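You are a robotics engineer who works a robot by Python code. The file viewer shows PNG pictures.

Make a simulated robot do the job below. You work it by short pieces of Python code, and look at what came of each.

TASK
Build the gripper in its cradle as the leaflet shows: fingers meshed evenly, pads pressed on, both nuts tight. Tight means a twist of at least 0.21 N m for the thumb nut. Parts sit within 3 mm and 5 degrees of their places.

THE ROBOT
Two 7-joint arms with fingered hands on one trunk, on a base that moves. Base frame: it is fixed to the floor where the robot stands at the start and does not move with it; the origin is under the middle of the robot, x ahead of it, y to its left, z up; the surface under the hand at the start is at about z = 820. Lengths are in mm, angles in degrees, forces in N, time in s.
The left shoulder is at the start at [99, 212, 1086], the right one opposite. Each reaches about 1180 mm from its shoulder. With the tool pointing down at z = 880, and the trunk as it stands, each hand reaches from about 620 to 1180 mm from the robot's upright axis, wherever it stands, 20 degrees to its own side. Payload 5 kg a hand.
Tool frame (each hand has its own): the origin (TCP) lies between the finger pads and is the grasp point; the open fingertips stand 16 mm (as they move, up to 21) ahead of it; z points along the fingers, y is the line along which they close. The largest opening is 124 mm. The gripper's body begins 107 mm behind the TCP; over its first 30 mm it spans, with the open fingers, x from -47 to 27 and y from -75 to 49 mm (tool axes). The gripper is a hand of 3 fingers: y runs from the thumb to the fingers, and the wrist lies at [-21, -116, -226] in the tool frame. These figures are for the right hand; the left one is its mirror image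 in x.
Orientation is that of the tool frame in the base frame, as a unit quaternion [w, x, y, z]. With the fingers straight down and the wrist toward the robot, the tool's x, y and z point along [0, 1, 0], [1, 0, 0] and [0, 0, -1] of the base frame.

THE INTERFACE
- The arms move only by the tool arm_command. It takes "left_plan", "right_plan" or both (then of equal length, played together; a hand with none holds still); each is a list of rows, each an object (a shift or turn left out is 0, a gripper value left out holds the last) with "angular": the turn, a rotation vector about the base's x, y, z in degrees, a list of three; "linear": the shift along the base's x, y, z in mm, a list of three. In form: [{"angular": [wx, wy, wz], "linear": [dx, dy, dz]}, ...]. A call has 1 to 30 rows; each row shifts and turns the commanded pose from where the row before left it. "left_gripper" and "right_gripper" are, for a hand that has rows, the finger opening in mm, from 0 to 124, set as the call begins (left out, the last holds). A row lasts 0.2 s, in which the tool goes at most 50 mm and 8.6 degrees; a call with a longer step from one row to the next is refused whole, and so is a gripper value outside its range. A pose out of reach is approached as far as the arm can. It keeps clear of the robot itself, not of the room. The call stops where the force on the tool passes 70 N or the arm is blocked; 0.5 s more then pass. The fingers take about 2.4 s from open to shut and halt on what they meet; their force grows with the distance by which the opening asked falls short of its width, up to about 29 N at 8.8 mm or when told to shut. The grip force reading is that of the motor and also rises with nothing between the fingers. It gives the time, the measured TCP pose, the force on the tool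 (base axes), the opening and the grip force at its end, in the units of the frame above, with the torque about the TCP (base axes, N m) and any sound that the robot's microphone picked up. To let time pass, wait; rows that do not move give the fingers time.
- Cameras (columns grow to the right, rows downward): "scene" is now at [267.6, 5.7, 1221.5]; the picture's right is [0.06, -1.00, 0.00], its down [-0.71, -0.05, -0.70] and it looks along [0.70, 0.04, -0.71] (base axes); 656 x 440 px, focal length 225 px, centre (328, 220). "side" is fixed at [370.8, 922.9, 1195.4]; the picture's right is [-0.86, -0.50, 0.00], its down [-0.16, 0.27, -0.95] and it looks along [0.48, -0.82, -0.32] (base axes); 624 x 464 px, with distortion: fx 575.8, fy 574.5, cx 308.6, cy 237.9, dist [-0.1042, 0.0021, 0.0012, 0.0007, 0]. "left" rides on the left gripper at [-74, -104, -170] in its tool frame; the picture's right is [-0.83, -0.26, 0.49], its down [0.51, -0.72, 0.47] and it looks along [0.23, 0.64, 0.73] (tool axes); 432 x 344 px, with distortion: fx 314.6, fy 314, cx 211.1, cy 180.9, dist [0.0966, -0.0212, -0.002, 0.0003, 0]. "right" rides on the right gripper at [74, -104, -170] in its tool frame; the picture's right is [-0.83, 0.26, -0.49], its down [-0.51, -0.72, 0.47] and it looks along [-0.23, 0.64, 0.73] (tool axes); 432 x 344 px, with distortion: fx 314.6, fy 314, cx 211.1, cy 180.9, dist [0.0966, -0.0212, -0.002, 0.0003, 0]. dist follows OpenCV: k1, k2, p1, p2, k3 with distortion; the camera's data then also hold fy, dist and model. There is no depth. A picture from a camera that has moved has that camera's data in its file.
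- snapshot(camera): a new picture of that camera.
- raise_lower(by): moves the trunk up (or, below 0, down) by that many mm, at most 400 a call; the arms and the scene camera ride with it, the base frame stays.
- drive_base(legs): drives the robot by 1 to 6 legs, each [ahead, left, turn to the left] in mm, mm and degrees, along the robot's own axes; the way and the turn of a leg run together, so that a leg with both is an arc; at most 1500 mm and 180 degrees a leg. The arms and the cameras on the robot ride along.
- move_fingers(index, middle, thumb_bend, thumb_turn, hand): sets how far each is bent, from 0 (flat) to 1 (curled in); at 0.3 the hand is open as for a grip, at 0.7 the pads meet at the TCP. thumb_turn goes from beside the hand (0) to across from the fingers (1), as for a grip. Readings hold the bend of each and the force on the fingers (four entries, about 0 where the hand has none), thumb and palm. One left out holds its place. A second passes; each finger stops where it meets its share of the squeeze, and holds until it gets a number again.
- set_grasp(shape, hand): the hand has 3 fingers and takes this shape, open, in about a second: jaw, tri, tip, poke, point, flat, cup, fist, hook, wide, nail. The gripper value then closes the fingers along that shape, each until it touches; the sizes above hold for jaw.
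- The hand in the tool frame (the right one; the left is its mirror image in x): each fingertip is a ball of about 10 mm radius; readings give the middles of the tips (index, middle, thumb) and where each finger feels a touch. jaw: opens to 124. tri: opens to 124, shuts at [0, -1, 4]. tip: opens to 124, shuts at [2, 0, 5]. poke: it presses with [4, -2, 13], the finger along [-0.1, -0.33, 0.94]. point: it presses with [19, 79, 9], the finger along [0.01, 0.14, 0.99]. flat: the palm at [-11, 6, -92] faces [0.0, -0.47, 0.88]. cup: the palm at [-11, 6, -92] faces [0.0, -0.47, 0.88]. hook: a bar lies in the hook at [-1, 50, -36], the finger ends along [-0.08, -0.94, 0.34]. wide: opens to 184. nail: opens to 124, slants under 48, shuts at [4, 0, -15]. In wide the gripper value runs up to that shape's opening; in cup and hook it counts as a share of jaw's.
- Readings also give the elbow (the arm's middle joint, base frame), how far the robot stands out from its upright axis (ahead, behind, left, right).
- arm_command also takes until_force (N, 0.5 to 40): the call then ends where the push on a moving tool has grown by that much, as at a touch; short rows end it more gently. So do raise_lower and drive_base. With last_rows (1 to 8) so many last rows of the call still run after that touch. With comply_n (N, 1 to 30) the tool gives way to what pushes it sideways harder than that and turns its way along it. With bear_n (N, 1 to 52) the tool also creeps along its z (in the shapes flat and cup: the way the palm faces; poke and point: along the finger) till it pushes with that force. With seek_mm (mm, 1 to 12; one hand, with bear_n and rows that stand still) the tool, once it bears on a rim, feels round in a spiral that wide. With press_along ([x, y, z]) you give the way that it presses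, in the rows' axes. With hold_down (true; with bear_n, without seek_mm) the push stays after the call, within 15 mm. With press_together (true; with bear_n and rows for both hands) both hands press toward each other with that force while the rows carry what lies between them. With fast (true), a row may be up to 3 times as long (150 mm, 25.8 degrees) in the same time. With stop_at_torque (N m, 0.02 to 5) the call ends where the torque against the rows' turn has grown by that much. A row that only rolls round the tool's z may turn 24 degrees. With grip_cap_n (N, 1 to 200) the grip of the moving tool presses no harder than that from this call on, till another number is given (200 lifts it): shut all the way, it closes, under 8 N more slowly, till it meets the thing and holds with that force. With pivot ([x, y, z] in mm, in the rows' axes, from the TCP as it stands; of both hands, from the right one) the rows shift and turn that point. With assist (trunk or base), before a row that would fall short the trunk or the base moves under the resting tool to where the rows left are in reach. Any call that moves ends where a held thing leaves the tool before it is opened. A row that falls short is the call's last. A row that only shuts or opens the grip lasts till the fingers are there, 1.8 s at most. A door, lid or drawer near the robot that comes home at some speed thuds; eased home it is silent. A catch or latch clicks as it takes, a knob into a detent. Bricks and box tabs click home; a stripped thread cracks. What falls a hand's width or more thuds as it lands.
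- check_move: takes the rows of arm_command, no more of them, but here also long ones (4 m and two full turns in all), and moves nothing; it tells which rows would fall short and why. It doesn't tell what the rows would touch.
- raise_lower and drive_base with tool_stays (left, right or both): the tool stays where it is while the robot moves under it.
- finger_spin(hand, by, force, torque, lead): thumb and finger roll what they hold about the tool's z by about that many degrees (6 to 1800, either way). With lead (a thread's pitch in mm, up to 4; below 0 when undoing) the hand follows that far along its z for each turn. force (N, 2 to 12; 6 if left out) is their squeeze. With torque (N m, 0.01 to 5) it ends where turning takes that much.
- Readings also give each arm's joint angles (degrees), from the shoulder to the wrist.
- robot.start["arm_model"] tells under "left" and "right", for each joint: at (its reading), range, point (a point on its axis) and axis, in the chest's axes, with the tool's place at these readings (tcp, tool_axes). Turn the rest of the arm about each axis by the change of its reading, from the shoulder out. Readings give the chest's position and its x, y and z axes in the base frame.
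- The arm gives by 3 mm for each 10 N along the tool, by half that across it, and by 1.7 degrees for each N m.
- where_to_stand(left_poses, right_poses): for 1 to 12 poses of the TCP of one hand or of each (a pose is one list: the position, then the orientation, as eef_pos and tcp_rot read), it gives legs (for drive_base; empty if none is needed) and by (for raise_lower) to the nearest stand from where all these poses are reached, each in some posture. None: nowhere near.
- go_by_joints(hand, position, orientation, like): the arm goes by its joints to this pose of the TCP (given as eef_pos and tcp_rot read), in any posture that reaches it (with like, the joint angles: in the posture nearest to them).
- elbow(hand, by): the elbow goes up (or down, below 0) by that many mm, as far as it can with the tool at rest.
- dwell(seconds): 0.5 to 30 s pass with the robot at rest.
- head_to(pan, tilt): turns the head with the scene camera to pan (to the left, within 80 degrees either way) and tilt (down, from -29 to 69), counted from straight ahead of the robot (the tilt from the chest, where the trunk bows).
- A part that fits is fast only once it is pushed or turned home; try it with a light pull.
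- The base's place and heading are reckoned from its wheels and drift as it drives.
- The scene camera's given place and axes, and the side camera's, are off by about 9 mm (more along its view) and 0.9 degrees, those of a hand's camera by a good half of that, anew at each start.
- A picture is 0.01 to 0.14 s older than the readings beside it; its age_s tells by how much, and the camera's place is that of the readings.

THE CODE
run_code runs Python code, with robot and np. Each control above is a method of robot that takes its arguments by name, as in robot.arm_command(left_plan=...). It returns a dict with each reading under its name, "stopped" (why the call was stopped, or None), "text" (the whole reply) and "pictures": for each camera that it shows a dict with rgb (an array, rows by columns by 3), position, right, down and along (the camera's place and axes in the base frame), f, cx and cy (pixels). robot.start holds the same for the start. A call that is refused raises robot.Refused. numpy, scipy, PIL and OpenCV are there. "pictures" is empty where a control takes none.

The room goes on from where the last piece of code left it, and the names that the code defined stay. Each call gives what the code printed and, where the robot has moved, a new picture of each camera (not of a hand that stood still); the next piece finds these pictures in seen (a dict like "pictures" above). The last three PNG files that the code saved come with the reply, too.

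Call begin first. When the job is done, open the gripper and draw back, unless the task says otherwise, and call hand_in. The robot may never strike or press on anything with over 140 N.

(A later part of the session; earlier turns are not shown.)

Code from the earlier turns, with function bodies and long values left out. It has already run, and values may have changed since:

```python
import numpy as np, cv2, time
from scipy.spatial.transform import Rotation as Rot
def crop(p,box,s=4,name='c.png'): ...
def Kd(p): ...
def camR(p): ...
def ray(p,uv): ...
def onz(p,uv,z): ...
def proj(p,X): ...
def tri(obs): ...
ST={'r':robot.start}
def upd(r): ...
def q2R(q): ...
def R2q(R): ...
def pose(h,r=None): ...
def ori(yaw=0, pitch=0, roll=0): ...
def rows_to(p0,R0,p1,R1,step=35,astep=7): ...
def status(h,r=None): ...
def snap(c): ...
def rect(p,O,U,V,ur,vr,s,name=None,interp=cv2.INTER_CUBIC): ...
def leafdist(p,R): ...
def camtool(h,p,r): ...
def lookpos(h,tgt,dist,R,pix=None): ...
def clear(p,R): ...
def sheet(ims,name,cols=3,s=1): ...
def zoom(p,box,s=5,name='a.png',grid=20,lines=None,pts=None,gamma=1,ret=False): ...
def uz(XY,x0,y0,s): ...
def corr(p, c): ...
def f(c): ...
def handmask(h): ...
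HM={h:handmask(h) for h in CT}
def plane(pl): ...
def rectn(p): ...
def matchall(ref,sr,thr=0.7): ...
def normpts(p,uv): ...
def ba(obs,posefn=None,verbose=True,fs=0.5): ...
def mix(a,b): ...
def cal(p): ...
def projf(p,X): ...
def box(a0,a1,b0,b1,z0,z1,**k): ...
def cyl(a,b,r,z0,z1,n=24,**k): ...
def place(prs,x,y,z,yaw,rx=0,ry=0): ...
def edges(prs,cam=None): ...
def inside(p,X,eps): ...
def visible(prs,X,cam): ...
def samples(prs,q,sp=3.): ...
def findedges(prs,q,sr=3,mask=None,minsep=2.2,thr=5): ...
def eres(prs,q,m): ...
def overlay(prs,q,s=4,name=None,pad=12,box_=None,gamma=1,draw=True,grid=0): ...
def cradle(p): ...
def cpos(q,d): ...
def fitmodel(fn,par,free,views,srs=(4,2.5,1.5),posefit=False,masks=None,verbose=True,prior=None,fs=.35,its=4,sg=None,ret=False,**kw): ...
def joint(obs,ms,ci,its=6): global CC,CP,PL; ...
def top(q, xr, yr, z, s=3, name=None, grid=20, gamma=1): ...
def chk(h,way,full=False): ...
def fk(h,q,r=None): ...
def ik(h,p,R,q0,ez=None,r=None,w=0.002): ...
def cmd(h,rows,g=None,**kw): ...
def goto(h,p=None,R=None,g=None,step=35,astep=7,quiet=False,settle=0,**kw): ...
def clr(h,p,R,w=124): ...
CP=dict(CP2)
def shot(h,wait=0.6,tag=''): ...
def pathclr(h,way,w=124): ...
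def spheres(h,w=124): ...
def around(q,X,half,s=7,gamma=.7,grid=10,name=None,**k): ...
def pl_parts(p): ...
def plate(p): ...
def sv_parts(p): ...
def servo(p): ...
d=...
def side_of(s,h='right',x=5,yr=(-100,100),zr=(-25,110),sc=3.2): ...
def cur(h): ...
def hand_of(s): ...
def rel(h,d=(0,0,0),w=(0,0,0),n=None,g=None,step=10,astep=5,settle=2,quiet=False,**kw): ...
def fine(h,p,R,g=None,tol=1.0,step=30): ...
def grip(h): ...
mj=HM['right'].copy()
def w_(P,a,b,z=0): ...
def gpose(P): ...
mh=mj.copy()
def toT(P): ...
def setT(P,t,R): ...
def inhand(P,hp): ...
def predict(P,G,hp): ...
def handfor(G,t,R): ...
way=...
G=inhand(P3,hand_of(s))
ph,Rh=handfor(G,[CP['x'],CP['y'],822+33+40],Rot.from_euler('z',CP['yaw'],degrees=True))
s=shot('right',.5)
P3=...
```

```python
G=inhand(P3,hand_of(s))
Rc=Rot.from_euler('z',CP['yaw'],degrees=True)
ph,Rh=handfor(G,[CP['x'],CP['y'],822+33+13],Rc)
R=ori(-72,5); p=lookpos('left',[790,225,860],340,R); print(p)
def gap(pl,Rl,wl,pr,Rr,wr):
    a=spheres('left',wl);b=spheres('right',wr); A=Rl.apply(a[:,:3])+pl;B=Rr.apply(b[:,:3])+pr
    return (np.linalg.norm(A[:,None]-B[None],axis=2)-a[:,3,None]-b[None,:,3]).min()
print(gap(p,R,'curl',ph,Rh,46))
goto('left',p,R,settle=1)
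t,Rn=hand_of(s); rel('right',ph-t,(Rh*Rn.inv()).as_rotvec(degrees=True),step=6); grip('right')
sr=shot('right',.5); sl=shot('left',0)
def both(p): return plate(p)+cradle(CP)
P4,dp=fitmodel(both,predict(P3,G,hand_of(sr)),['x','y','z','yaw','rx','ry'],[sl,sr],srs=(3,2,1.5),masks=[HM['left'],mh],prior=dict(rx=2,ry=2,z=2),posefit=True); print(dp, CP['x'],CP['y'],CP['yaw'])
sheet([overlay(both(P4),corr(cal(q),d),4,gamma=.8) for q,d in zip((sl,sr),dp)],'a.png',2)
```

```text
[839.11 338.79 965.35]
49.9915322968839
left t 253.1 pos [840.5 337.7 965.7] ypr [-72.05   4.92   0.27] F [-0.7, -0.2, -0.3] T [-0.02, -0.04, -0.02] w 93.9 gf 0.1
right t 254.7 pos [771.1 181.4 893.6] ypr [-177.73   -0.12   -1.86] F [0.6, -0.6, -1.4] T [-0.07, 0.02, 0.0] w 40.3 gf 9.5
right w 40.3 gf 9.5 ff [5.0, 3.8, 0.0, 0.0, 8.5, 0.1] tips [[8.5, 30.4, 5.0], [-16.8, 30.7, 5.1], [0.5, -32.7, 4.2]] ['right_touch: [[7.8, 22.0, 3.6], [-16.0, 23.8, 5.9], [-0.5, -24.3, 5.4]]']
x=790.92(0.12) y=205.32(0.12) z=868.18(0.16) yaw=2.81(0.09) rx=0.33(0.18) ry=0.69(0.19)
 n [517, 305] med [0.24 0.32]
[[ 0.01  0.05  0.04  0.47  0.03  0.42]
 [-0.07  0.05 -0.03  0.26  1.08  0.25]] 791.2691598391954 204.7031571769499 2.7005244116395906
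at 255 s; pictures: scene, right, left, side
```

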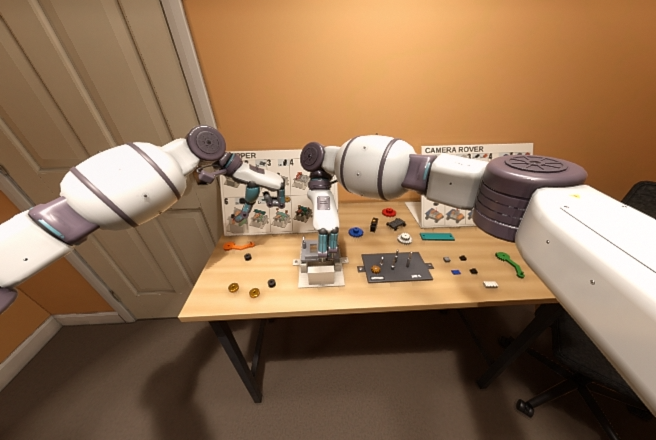

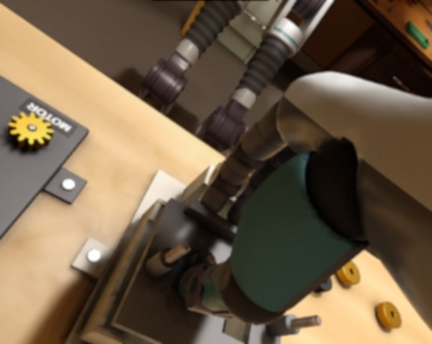

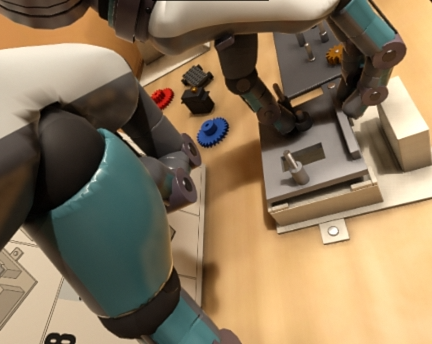

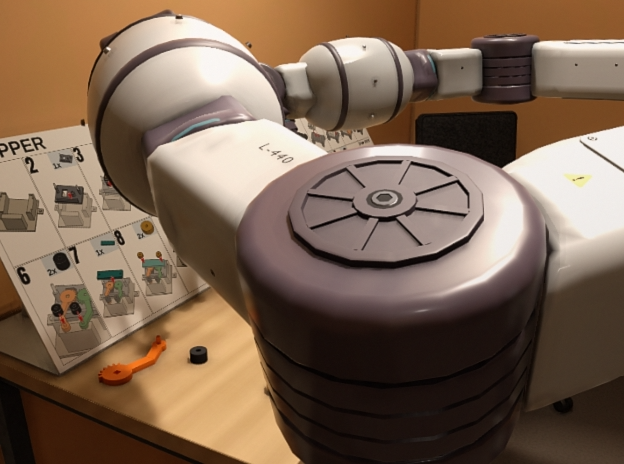

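View /workdir/runs/start0/a.png

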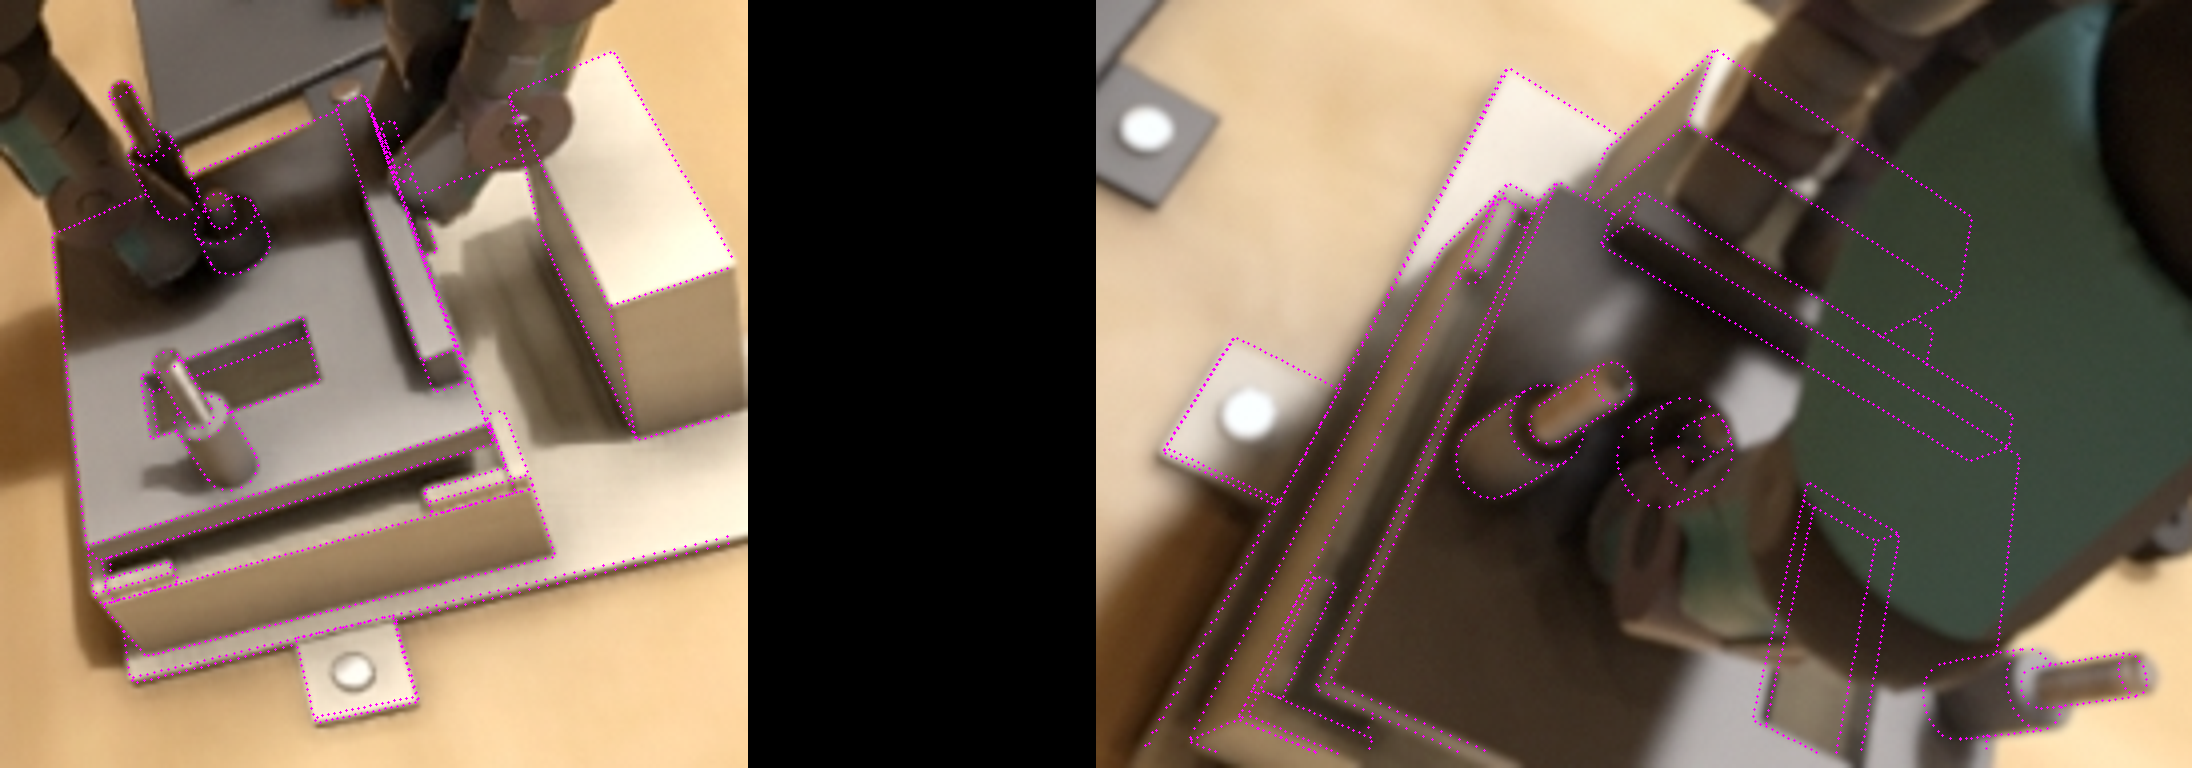

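```python
def fitboth(fn,P,free=('x','y','z','yaw','rx','ry'),masks=None,hands=('left','right'),wait=.4,prior=None,name='a.png',srs=(3,2,1.5),s=3,gamma=.8,**kw):
    vs=[shot(h,wait if k==0 else 0) for k,h in enumerate(hands)]
    P,dp=fitmodel(fn,P,list(free),vs,srs=srs,masks=masks,prior=prior or dict(rx=2,ry=2,z=2),posefit=True,**kw)
    for v,d in zip(vs,dp): v['dp']=d
    if name: sheet([overlay(fn(P),cal(q),s,gamma=gamma) for q in vs],name,2)
    return P,vs
rel('right',[0.35,-0.6,-5.5],n=3)
P4,vs=fitboth(both,dict(P4,z=P4['z']-5.5,y=P4['y']-.6),masks=[HM['left'],mh])
d=np.array([CP['x']-P4['x'],CP['y']-P4['y'],0]); print(d)
if np.abs(d).max()>.35: rel('right',d,n=1)
r=rel('right',[0,0,-10],n=14,settle=0,until_force=2.5); grip('right')
P5,vs=fitboth(both,dict(P4,z=856),masks=[HM['left'],mh],prior=dict(rx=2,ry=2,z=4))
```

```text
right t 256.3 pos [771.3 182.5 887.3] ypr [-177.73   -0.12   -1.86] F [-0.2, 0.3, -0.7] T [0.0, 0.01, 0.02] w 40.3 gf 10.0
Traceback (most recent call last):
  File "code49", line 9, in <module>
    P4,vs=fitboth(both,dict(P4,z=P4['z']-5.5,y=P4['y']-.6),masks=[HM['left'],mh])
          ~~~~~~~^^^^^^^^^^^^^^^^^^^^^^^^^^^^^^^^^^^^^^^^^^^^^^^^^^^^^^^^^^^^^^^^
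  File "code49", line 3, in fitboth
    vs=[shot(h,wait if k==0 else 0) for k,h in enumerate(hands)]
        ~~~~^^^^^^^^^^^^^^^^^^^^^^^
  File "code30", line 4, in shot
    if wait: upd(robot.dwell(seconds=wait))
                 ~~~~~~~~~~~^^^^^^^^^^^^^^
Refused: 0.4 is not a number from 0.5 to 30
at 256 s; pictures: scene, right, side
```

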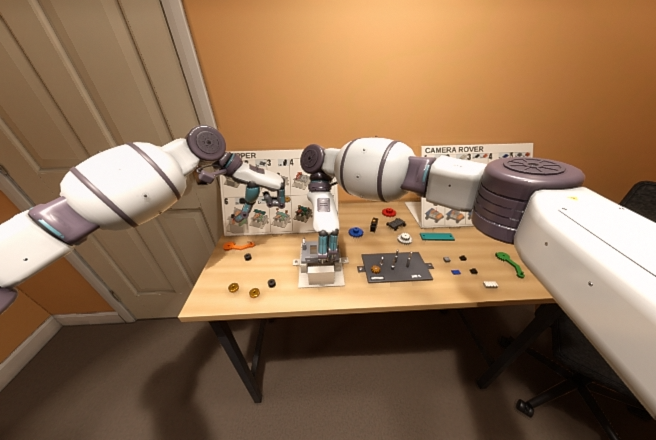

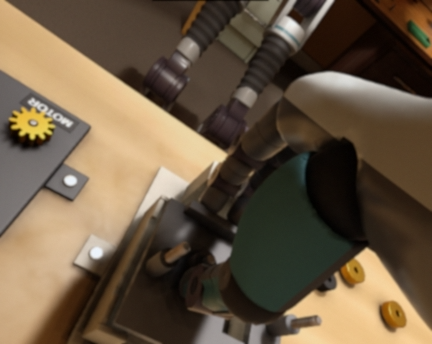

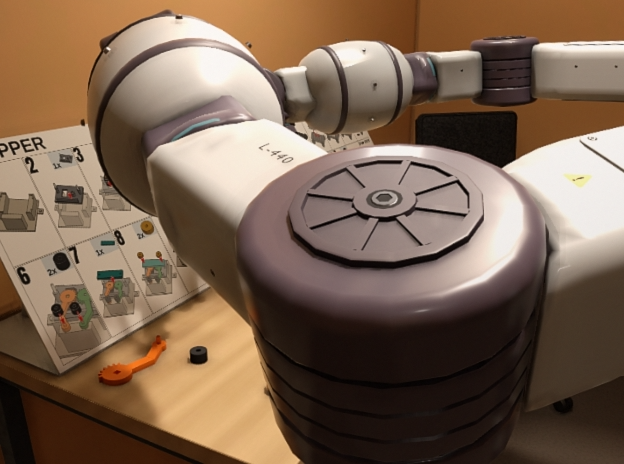

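```python
def fitboth(fn,P,free=('x','y','z','yaw','rx','ry'),masks=None,hands=('left','right'),wait=.5,prior=None,name='a.png',srs=(3,2,1.5),s=3,gamma=.8,**kw):
    vs=[shot(h,wait if k==0 else 0) for k,h in enumerate(hands)]
    P,dp=fitmodel(fn,P,list(free),vs,srs=srs,masks=masks,prior=prior or dict(rx=2,ry=2,z=2),posefit=True,**kw)
    for v,d in zip(vs,dp): v['dp']=d
    if name: sheet([overlay(fn(P),cal(q),s,gamma=gamma) for q in vs],name,2)
    return P,vs
P4,vs=fitboth(both,dict(P4,z=P4['z']-5.5,y=P4['y']-.6),masks=[HM['left'],mh])
d=np.array([CP['x']-P4['x'],CP['y']-P4['y'],0]); print(d)
if np.abs(d).max()>.35: rel('right',d,n=1)
r=rel('right',[0,0,-10],n=14,settle=0,until_force=2.5); grip('right')
P5,vs=fitboth(both,dict(P4,z=856),masks=[HM['left'],mh],prior=dict(rx=2,ry=2,z=4))
```

```text
x=791.05(0.12) y=205.59(0.13) z=862.61(0.18) yaw=2.79(0.10) rx=0.55(0.17) ry=0.62(0.20)
 n [498, 288] med [0.21 0.38]
[ 0.22 -0.88  0.  ]
right t 257.5 pos [771.6 182.  886.7] ypr [-177.73   -0.12   -1.86] F [-0.7, 0.4, -0.8] T [0.0, 0.0, -0.02] w 40.3 gf 9.3
STOPPED: stopped in row 5 (right hand): the force on the tool changed by as much as was asked; the commanded pose now lies on the row's line, as far along as the tool got
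right t 259.1 pos [771.2 181.8 885.2] ypr [-177.73   -0.12   -1.86] F [1.1, 0.4, -0.4] T [-0.06, 0.04, 0.01] w 40.3 gf 10.1
right w 40.3 gf 10.1 ff [5.5, 3.4, 0.1, 0.0, 8.5, 0.0] tips [[8.5, 30.4, 5.0], [-16.8, 30.7, 5.1], [0.5, -32.7, 4.2]] ['right_touch: [[8.2, 22.2, 4.8], [-16.8, 21.9, 4.9], [-1.5, -24.1, 5.3]]']
x=791.88(0.14) y=204.86(0.20) z=855.65(0.24) yaw=2.90(0.13) rx=-0.48(0.35) ry=-1.09(0.30)
 n [482, 226] med [0.24 0.4 ]
at 260 s; pictures: scene, side, a.png
```

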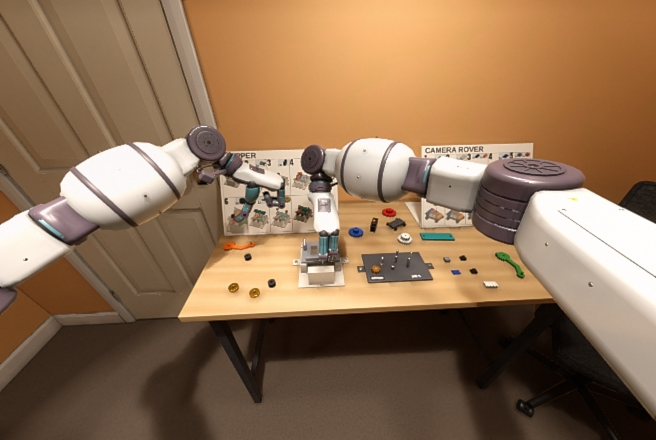

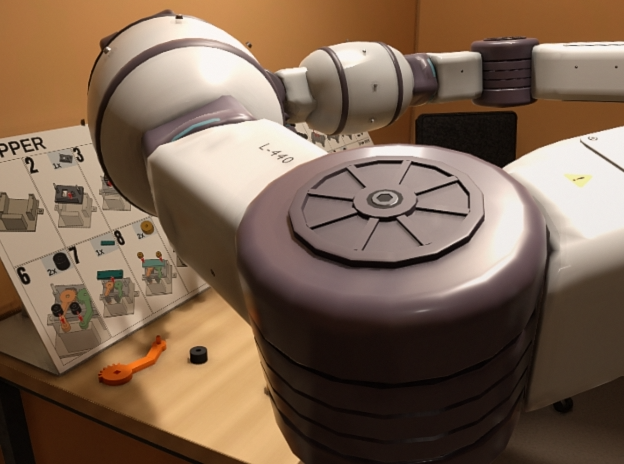

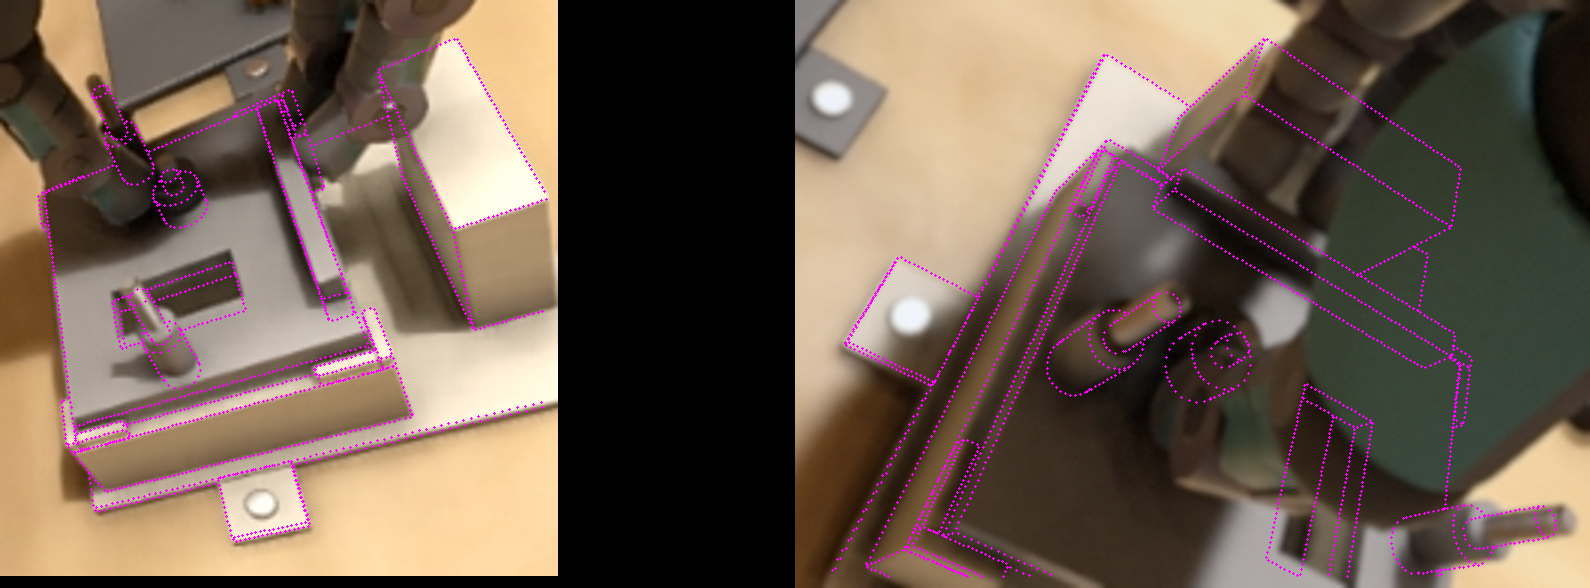

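```python
for v in vs: v.pop('dp',None)
P5,dp=fitmodel(both,dict(P4,z=860.5),['x','y','z','yaw','rx','ry'],vs,srs=(2,1.5,1.2),masks=[HM['left'],mh],prior=dict(rx=2,ry=2,z=2),posefit=True); print(dp)
overlay(both(P5),corr(cal(vs[0]),dp[0]),6,'a.png',gamma=.8)
overlay(both(P5),corr(cal(vs[0]),dp[0]),6,'b.png',gamma=.8,draw=False)
r=upd(robot.dwell(seconds=2)); status('right')
```

```text
x=790.82(0.13) y=205.22(0.15) z=862.00(0.20) yaw=2.81(0.11) rx=0.16(0.16) ry=1.02(0.20)
 n [488, 231] med [0.2 0.4]
[[-0.02  0.06  0.03  0.41  0.01  0.23]
 [-0.02  0.04  0.02 -0.15  0.06 -0.13]]
right t 261.6 pos [771.2 181.7 885.2] ypr [-177.73   -0.12   -1.86] F [-0.9, -0.5, 0.0] T [-0.05, 0.04, 0.07] w 40.3 gf 10.0
at 262 s; pictures: scene, side, a.png, b.png
```

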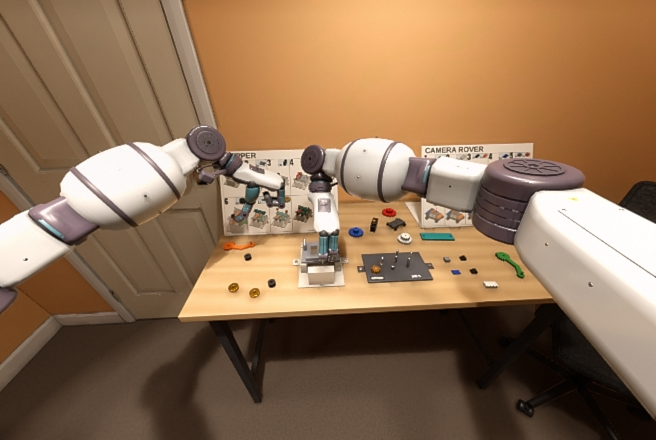

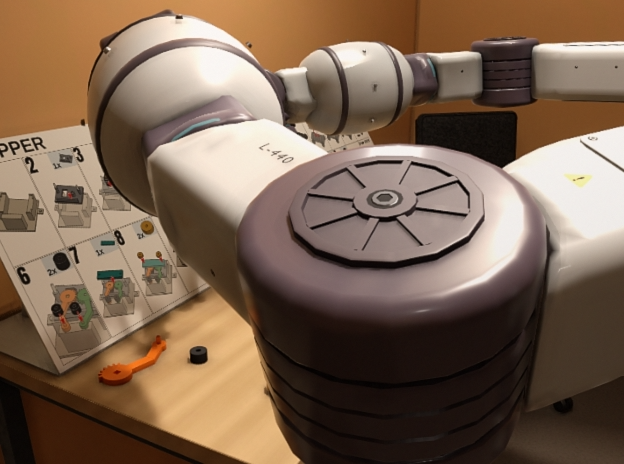

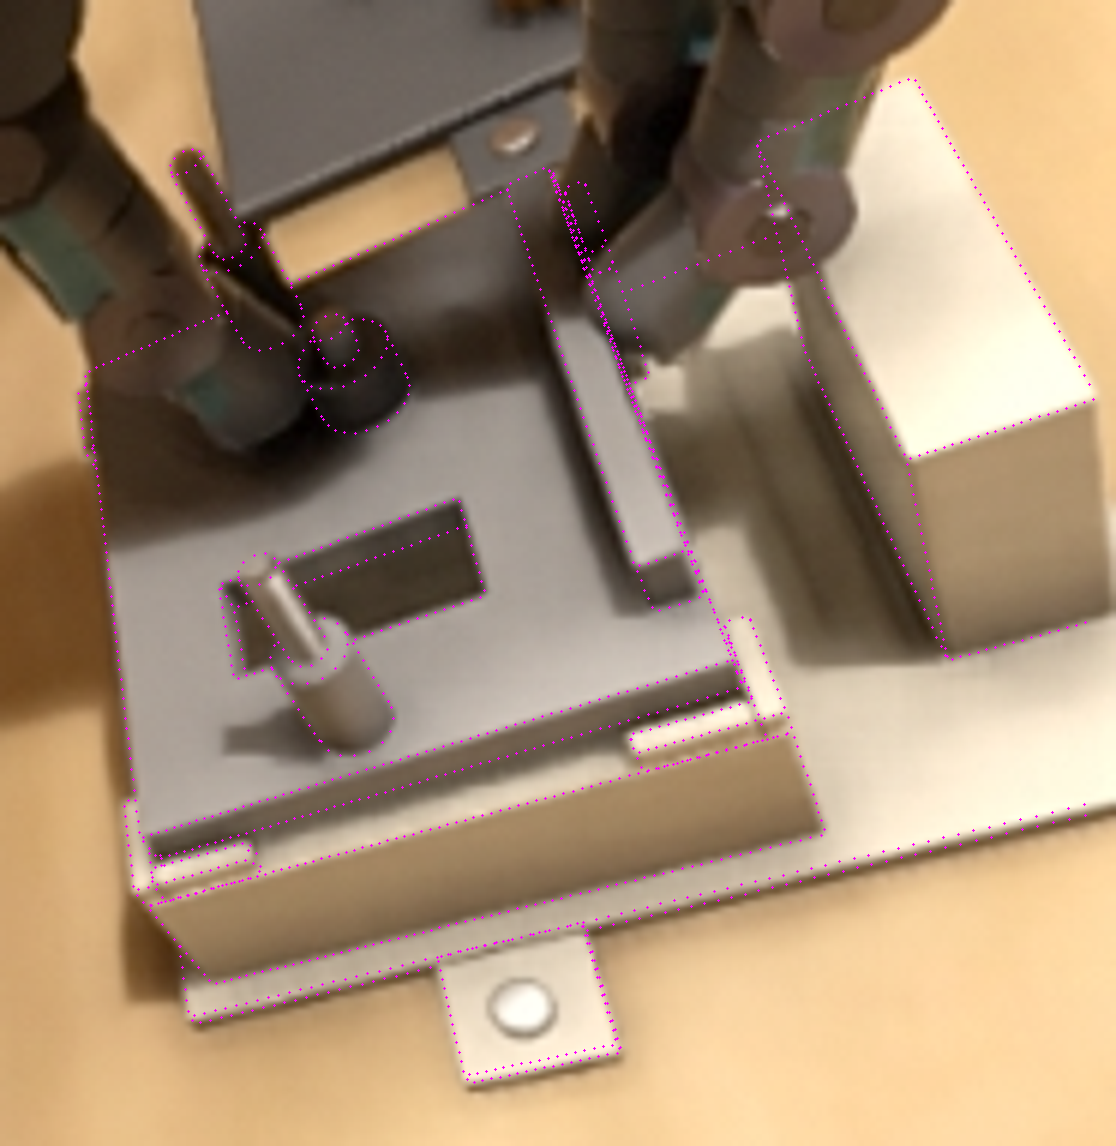

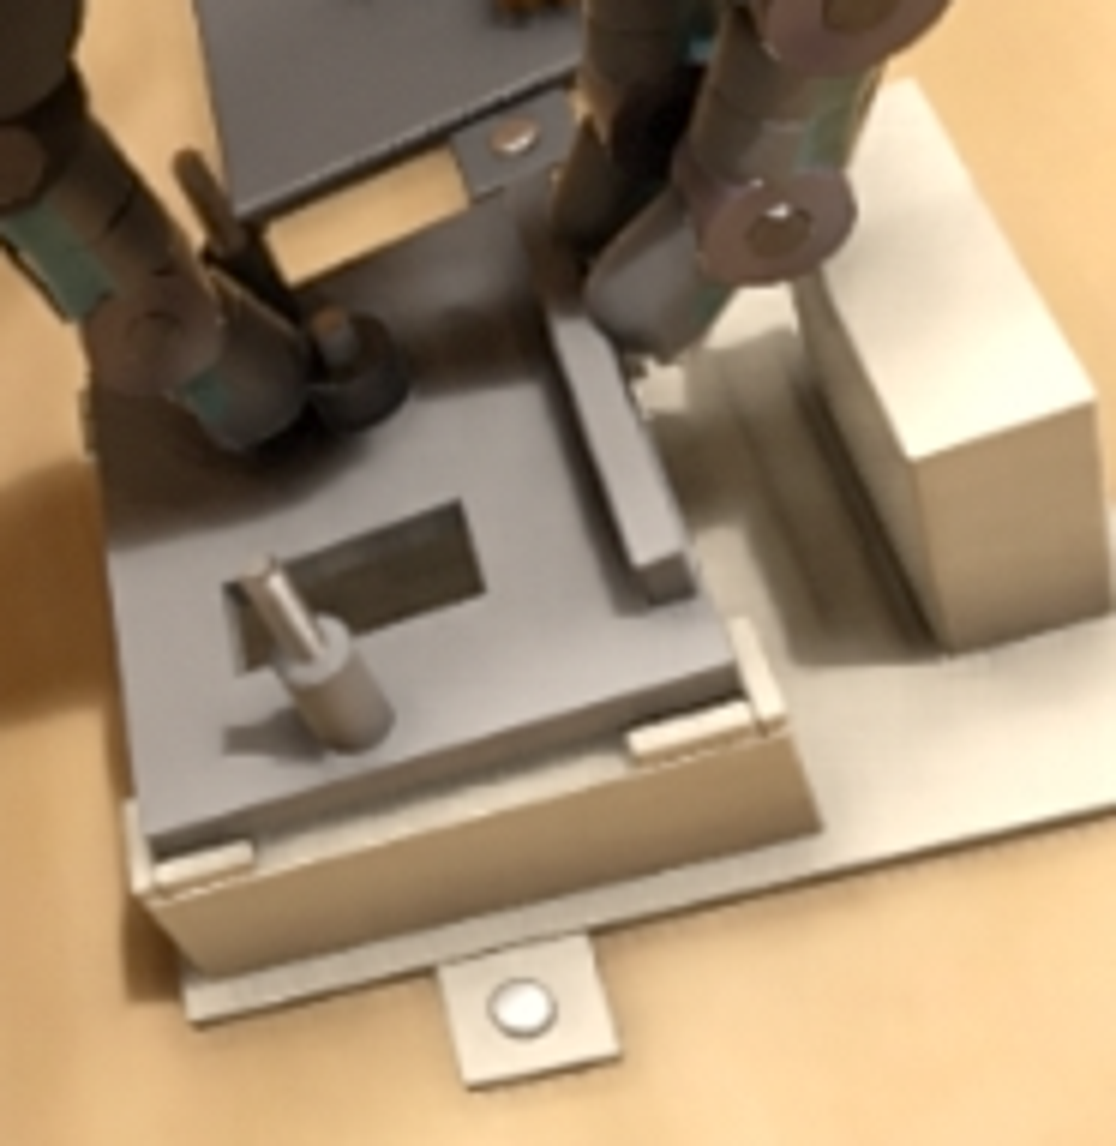

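```python
def ft(h,t=1.5):
    F=[];T=[]
    for k in range(int(t/.5)):
        r=upd(robot.dwell(seconds=.5)); F.append(r[h+'_force']);T.append(r[h+'_ft_torque'])
    F=np.mean(F,0);T=np.mean(T,0); print(' F',F,'T',T.round(3).tolist(),'pos',pose(h)[0]); return F,T
F0,T0=ft('right')
rel('right',[0,0,-2],n=2); F1,T1_=ft('right'); grip('right')
P5,vs=fitboth(both,dict(P5,z=861),masks=[HM['left'],mh],srs=(2,1.5))
```

```text
F [-0.03  0.97  0.17] T [-0.027, 0.05, 0.037] pos [771.2 181.7 885.2]
right t 264.0 pos [771.2 181.5 884.8] ypr [-177.73   -0.12   -1.86] F [0.8, -0.1, 4.3] T [-0.01, 0.05, 0.03] w 40.2 gf 9.7
 F [ 0.23 -0.33  3.33] T [0.017, 0.08, 0.013] pos [772.9 181.3 885.6]
right w 41.7 gf 13.4 ff [6.6, 3.5, 0.0, 0.0, 10.2, 0.0] tips [[7.7, 29.6, 3.9], [-15.5, 30.2, 5.2], [0.0, -32.2, 2.3]] ['right_touch: [[8.2, 21.1, 5.1], [-14.8, 22.0, 5.1], [-0.4, -24.3, 4.5]]']
x=790.92(0.13) y=205.16(0.16) z=861.62(0.20) yaw=2.98(0.11) rx=-0.00(0.17) ry=1.36(0.21)
 n [495, 245] med [0.21 0.41]
at 266 s; pictures: scene, side, a.png
```

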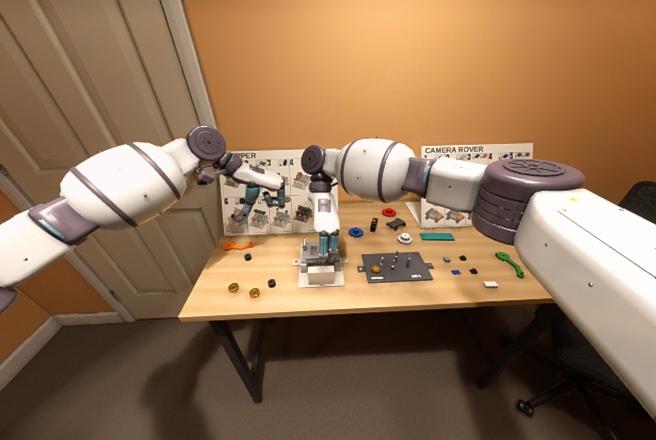

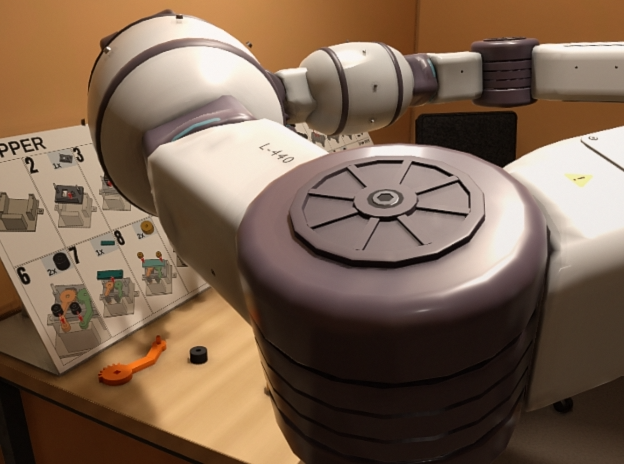

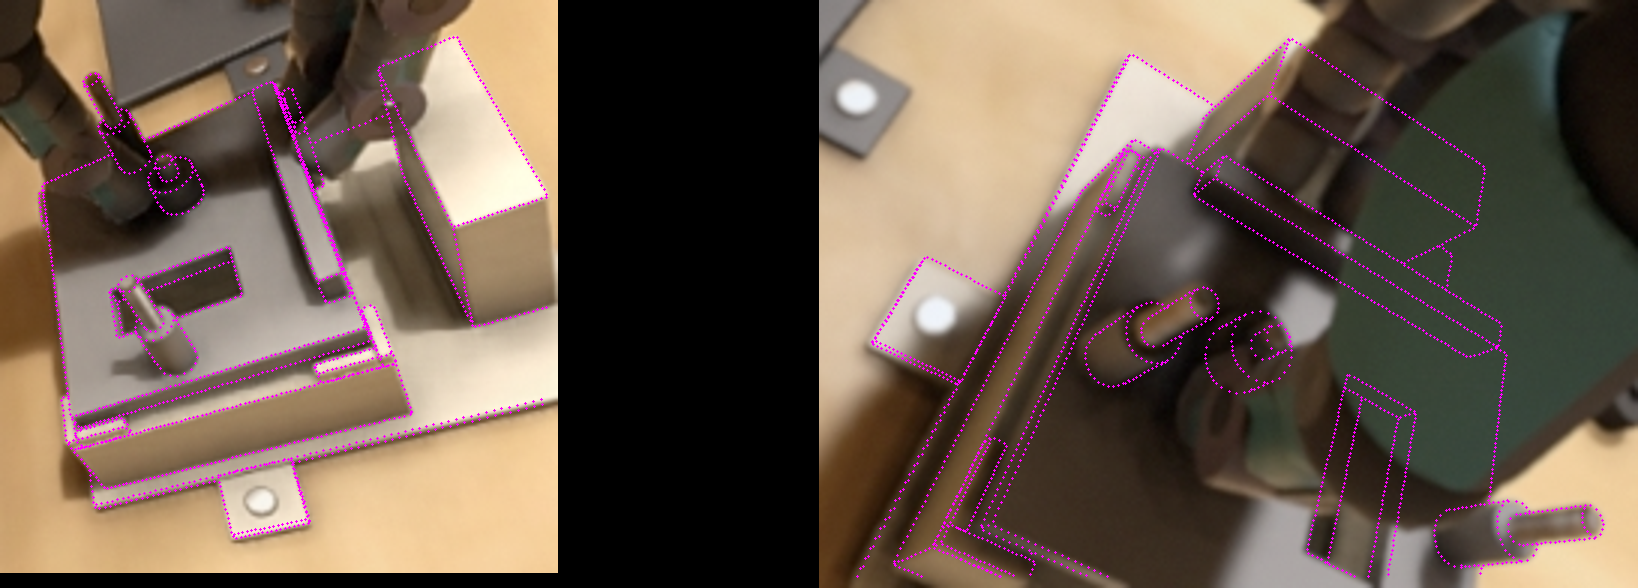

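```python
rel('right',[0,0,2.5],n=1); rel('right',[1.0,-0.3,0],n=1)
P5,vs=fitboth(both,dict(P5,z=862.6,x=P5['x']+1),masks=[HM['left'],mh],srs=(2,1.5),name=None)
r=rel('right',[0,0,-10],n=14,settle=0,until_force=3.5); grip('right'); ft('right')
zz_=P5['z']+pose('right')[0][2]-vs[1]['tcp'][2]
P5,vs=fitboth(both,dict(P5,z=zz_),masks=[HM['left'],mh],srs=(3,2,1.5))
```

```text
right t 266.9 pos [771.5 182.2 886.4] ypr [-177.73   -0.12   -1.86] F [-0.1, 0.2, 0.1] T [-0.02, 0.02, -0.05] w 40.9 gf 11.6
right t 267.5 pos [771.3 181.1 886.2] ypr [-177.73   -0.12   -1.86] F [-0.7, 0.9, -0.7] T [0.03, 0.04, 0.04] w 40.9 gf 11.9
x=791.27(0.13) y=204.88(0.17) z=862.50(0.21) yaw=3.63(0.11) rx=-0.34(0.17) ry=1.60(0.21)
 n [496, 226] med [0.19 0.51]
STOPPED: stopped in row 5 (right hand): the force on the tool changed by as much as was asked; the commanded pose now lies on the row's line, as far along as the tool got
right t 269.6 pos [771.8 181.2 886.5] ypr [-177.73   -0.12   -1.86] F [0.2, -0.4, 0.9] T [0.04, 0.03, 0.02] w 41.0 gf 12.0
right w 41.0 gf 12.0 ff [6.8, 4.8, 0.0, 0.1, 11.3, 0.0] tips [[7.7, 28.5, 3.2], [-15.5, 30.2, 5.2], [-1.3, -31.0, 2.7]] ['right_touch: [[8.8, 21.8, 5.3], [-15.1, 23.0, 5.2], [-1.8, -22.4, 4.9]]']
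 F [0.77 0.7  1.03] T [-0.027, 0.053, 0.053] pos [771.8 181.4 886.8]
x=791.34(0.13) y=203.68(0.15) z=860.24(0.19) yaw=3.25(0.11) rx=-0.48(0.18) ry=1.99(0.21)
 n [498, 250] med [0.21 0.41]
at 272 s; pictures: scene, side, a.png
```

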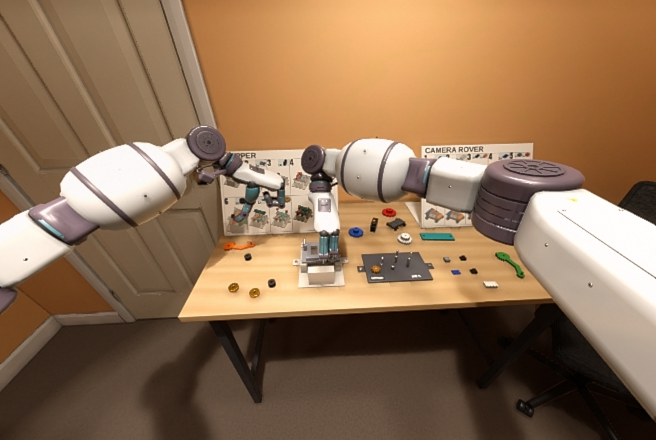

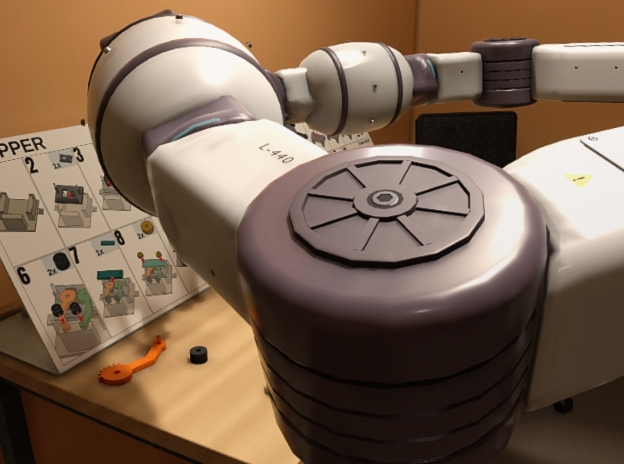

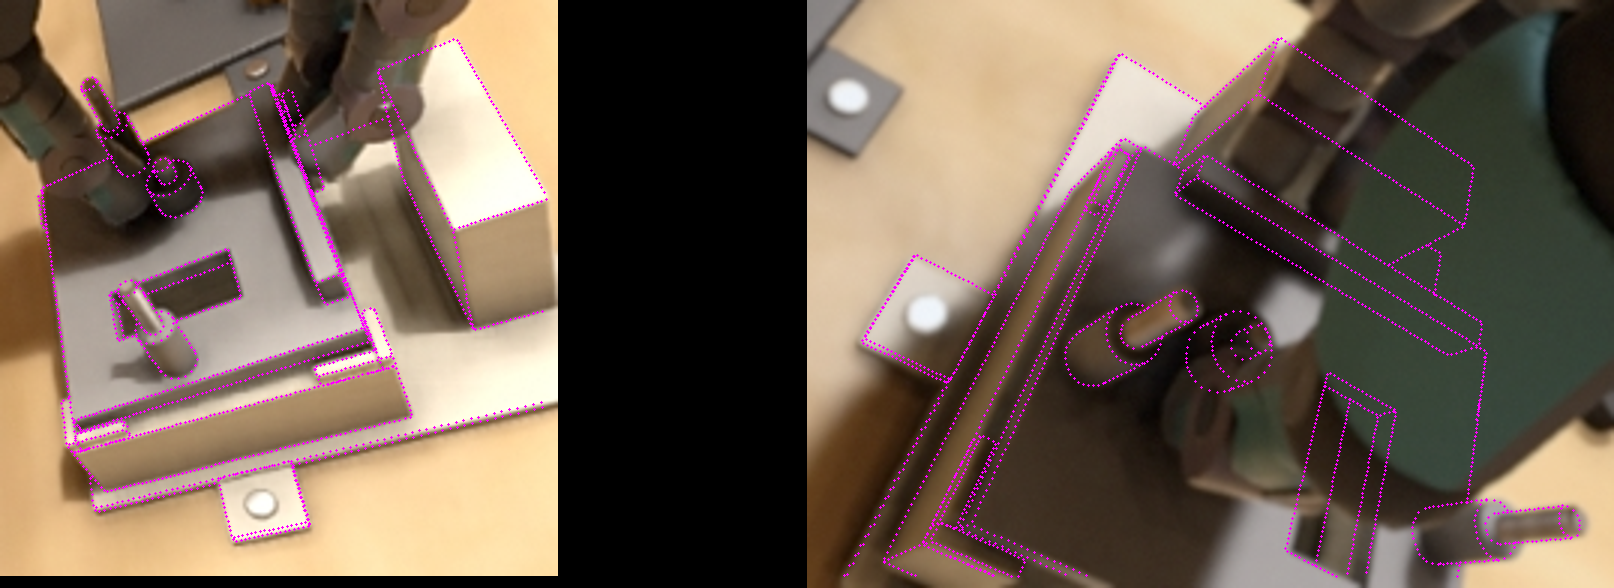

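```python
r=rel('right',[1.5,0.6,0],[0,0,-0.7],n=4,settle=4,bear_n=3); grip('right'); ft('right'); print(r['text'].split('\n')[-1])
zz_=P5['z']+pose('right')[0][2]-vs[1]['tcp'][2]
P5,vs=fitboth(both,dict(P5,z=zz_),masks=[HM['left'],mh],srs=(3,2,1.5),s=4,name=None); overlay(both(P5),cal(vs[0]),6,'a.png',gamma=.8);
```

```text
right t 273.4 pos [773.2 182.1 884.1] ypr [-178.05    0.13   -1.95] F [-2.0, 1.8, 1.0] T [-0.02, 0.08, 0.01] w 40.4 gf 9.7
right w 40.4 gf 9.7 ff [6.2, 4.1, 0.0, 0.0, 7.4, 0.0] tips [[8.2, 29.9, 4.9], [-15.3, 30.8, 5.0], [-0.6, -30.9, 4.2]] ['right_touch: [[7.8, 22.9, 5.0], [-15.4, 23.1, 5.3], [-1.1, -23.2, 5.3]]']
 F [-2.43  2.47  1.6 ] T [-0.027, 0.077, 0.01] pos [773.2 182.1 884.1]
head pan, tilt: [0.0, 35.0]
x=791.86(0.11) y=203.59(0.14) z=858.59(0.17) yaw=2.96(0.10) rx=-1.86(0.19) ry=2.01(0.21)
 n [496, 267] med [0.19 0.32]
at 275 s; pictures: scene, side, a.png
```

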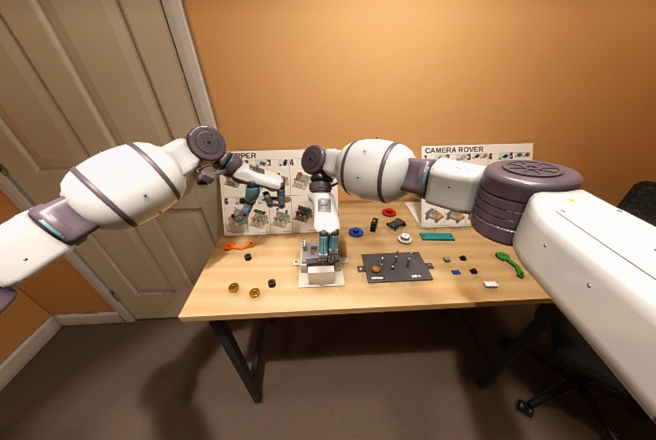

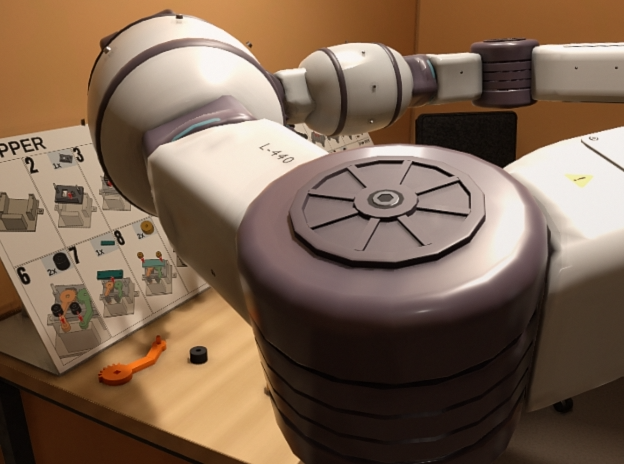

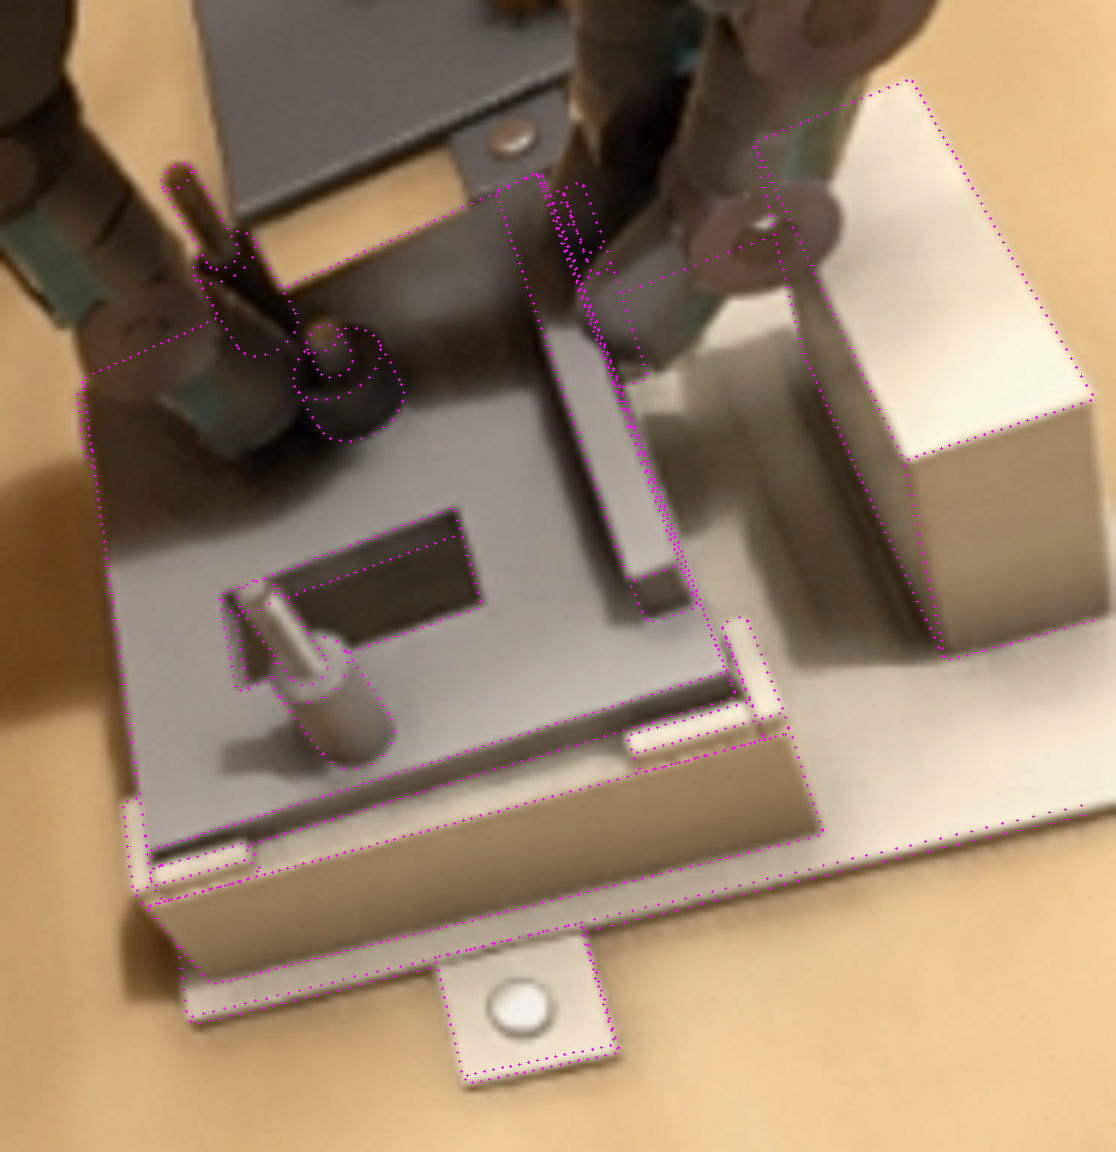

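```python
r=rel('right',[-0.3,1.8,0],n=4,settle=6,bear_n=4); grip('right'); ft('right')
zz_=P5['z']+pose('right')[0][2]-vs[1]['tcp'][2]
P5,vs=fitboth(both,dict(P5,z=zz_),masks=[HM['left'],mh],srs=(3,2,1.5),s=4,name=None); overlay(both(P5),cal(vs[0]),5,'a.png',gamma=.8);
```

```text
right t 278.0 pos [773.8 183.4 880.1] ypr [-178.06   -0.03   -1.94] F [-2.1, -0.2, 2.3] T [-0.02, 0.02, 0.04] w 41.4 gf 12.3
right w 41.4 gf 12.3 ff [7.1, 5.2, 0.0, 0.1, 9.3, 0.1] tips [[8.2, 29.9, 4.9], [-15.3, 30.8, 5.0], [-0.7, -30.4, 2.9]] ['right_touch: [[8.4, 23.3, 5.3], [-15.0, 24.2, 5.0], [-1.0, -23.5, 4.1]]']
 F [-2.2  -1.47  2.87] T [-0.007, -0.027, 0.043] pos [773.9 183.4 880. ]
x=792.24(0.12) y=204.77(0.15) z=855.94(0.19) yaw=2.60(0.11) rx=-0.46(0.18) ry=0.14(0.20)
 n [506, 296] med [0.18 0.42]
at 280 s; pictures: scene, right, side, a.png
```

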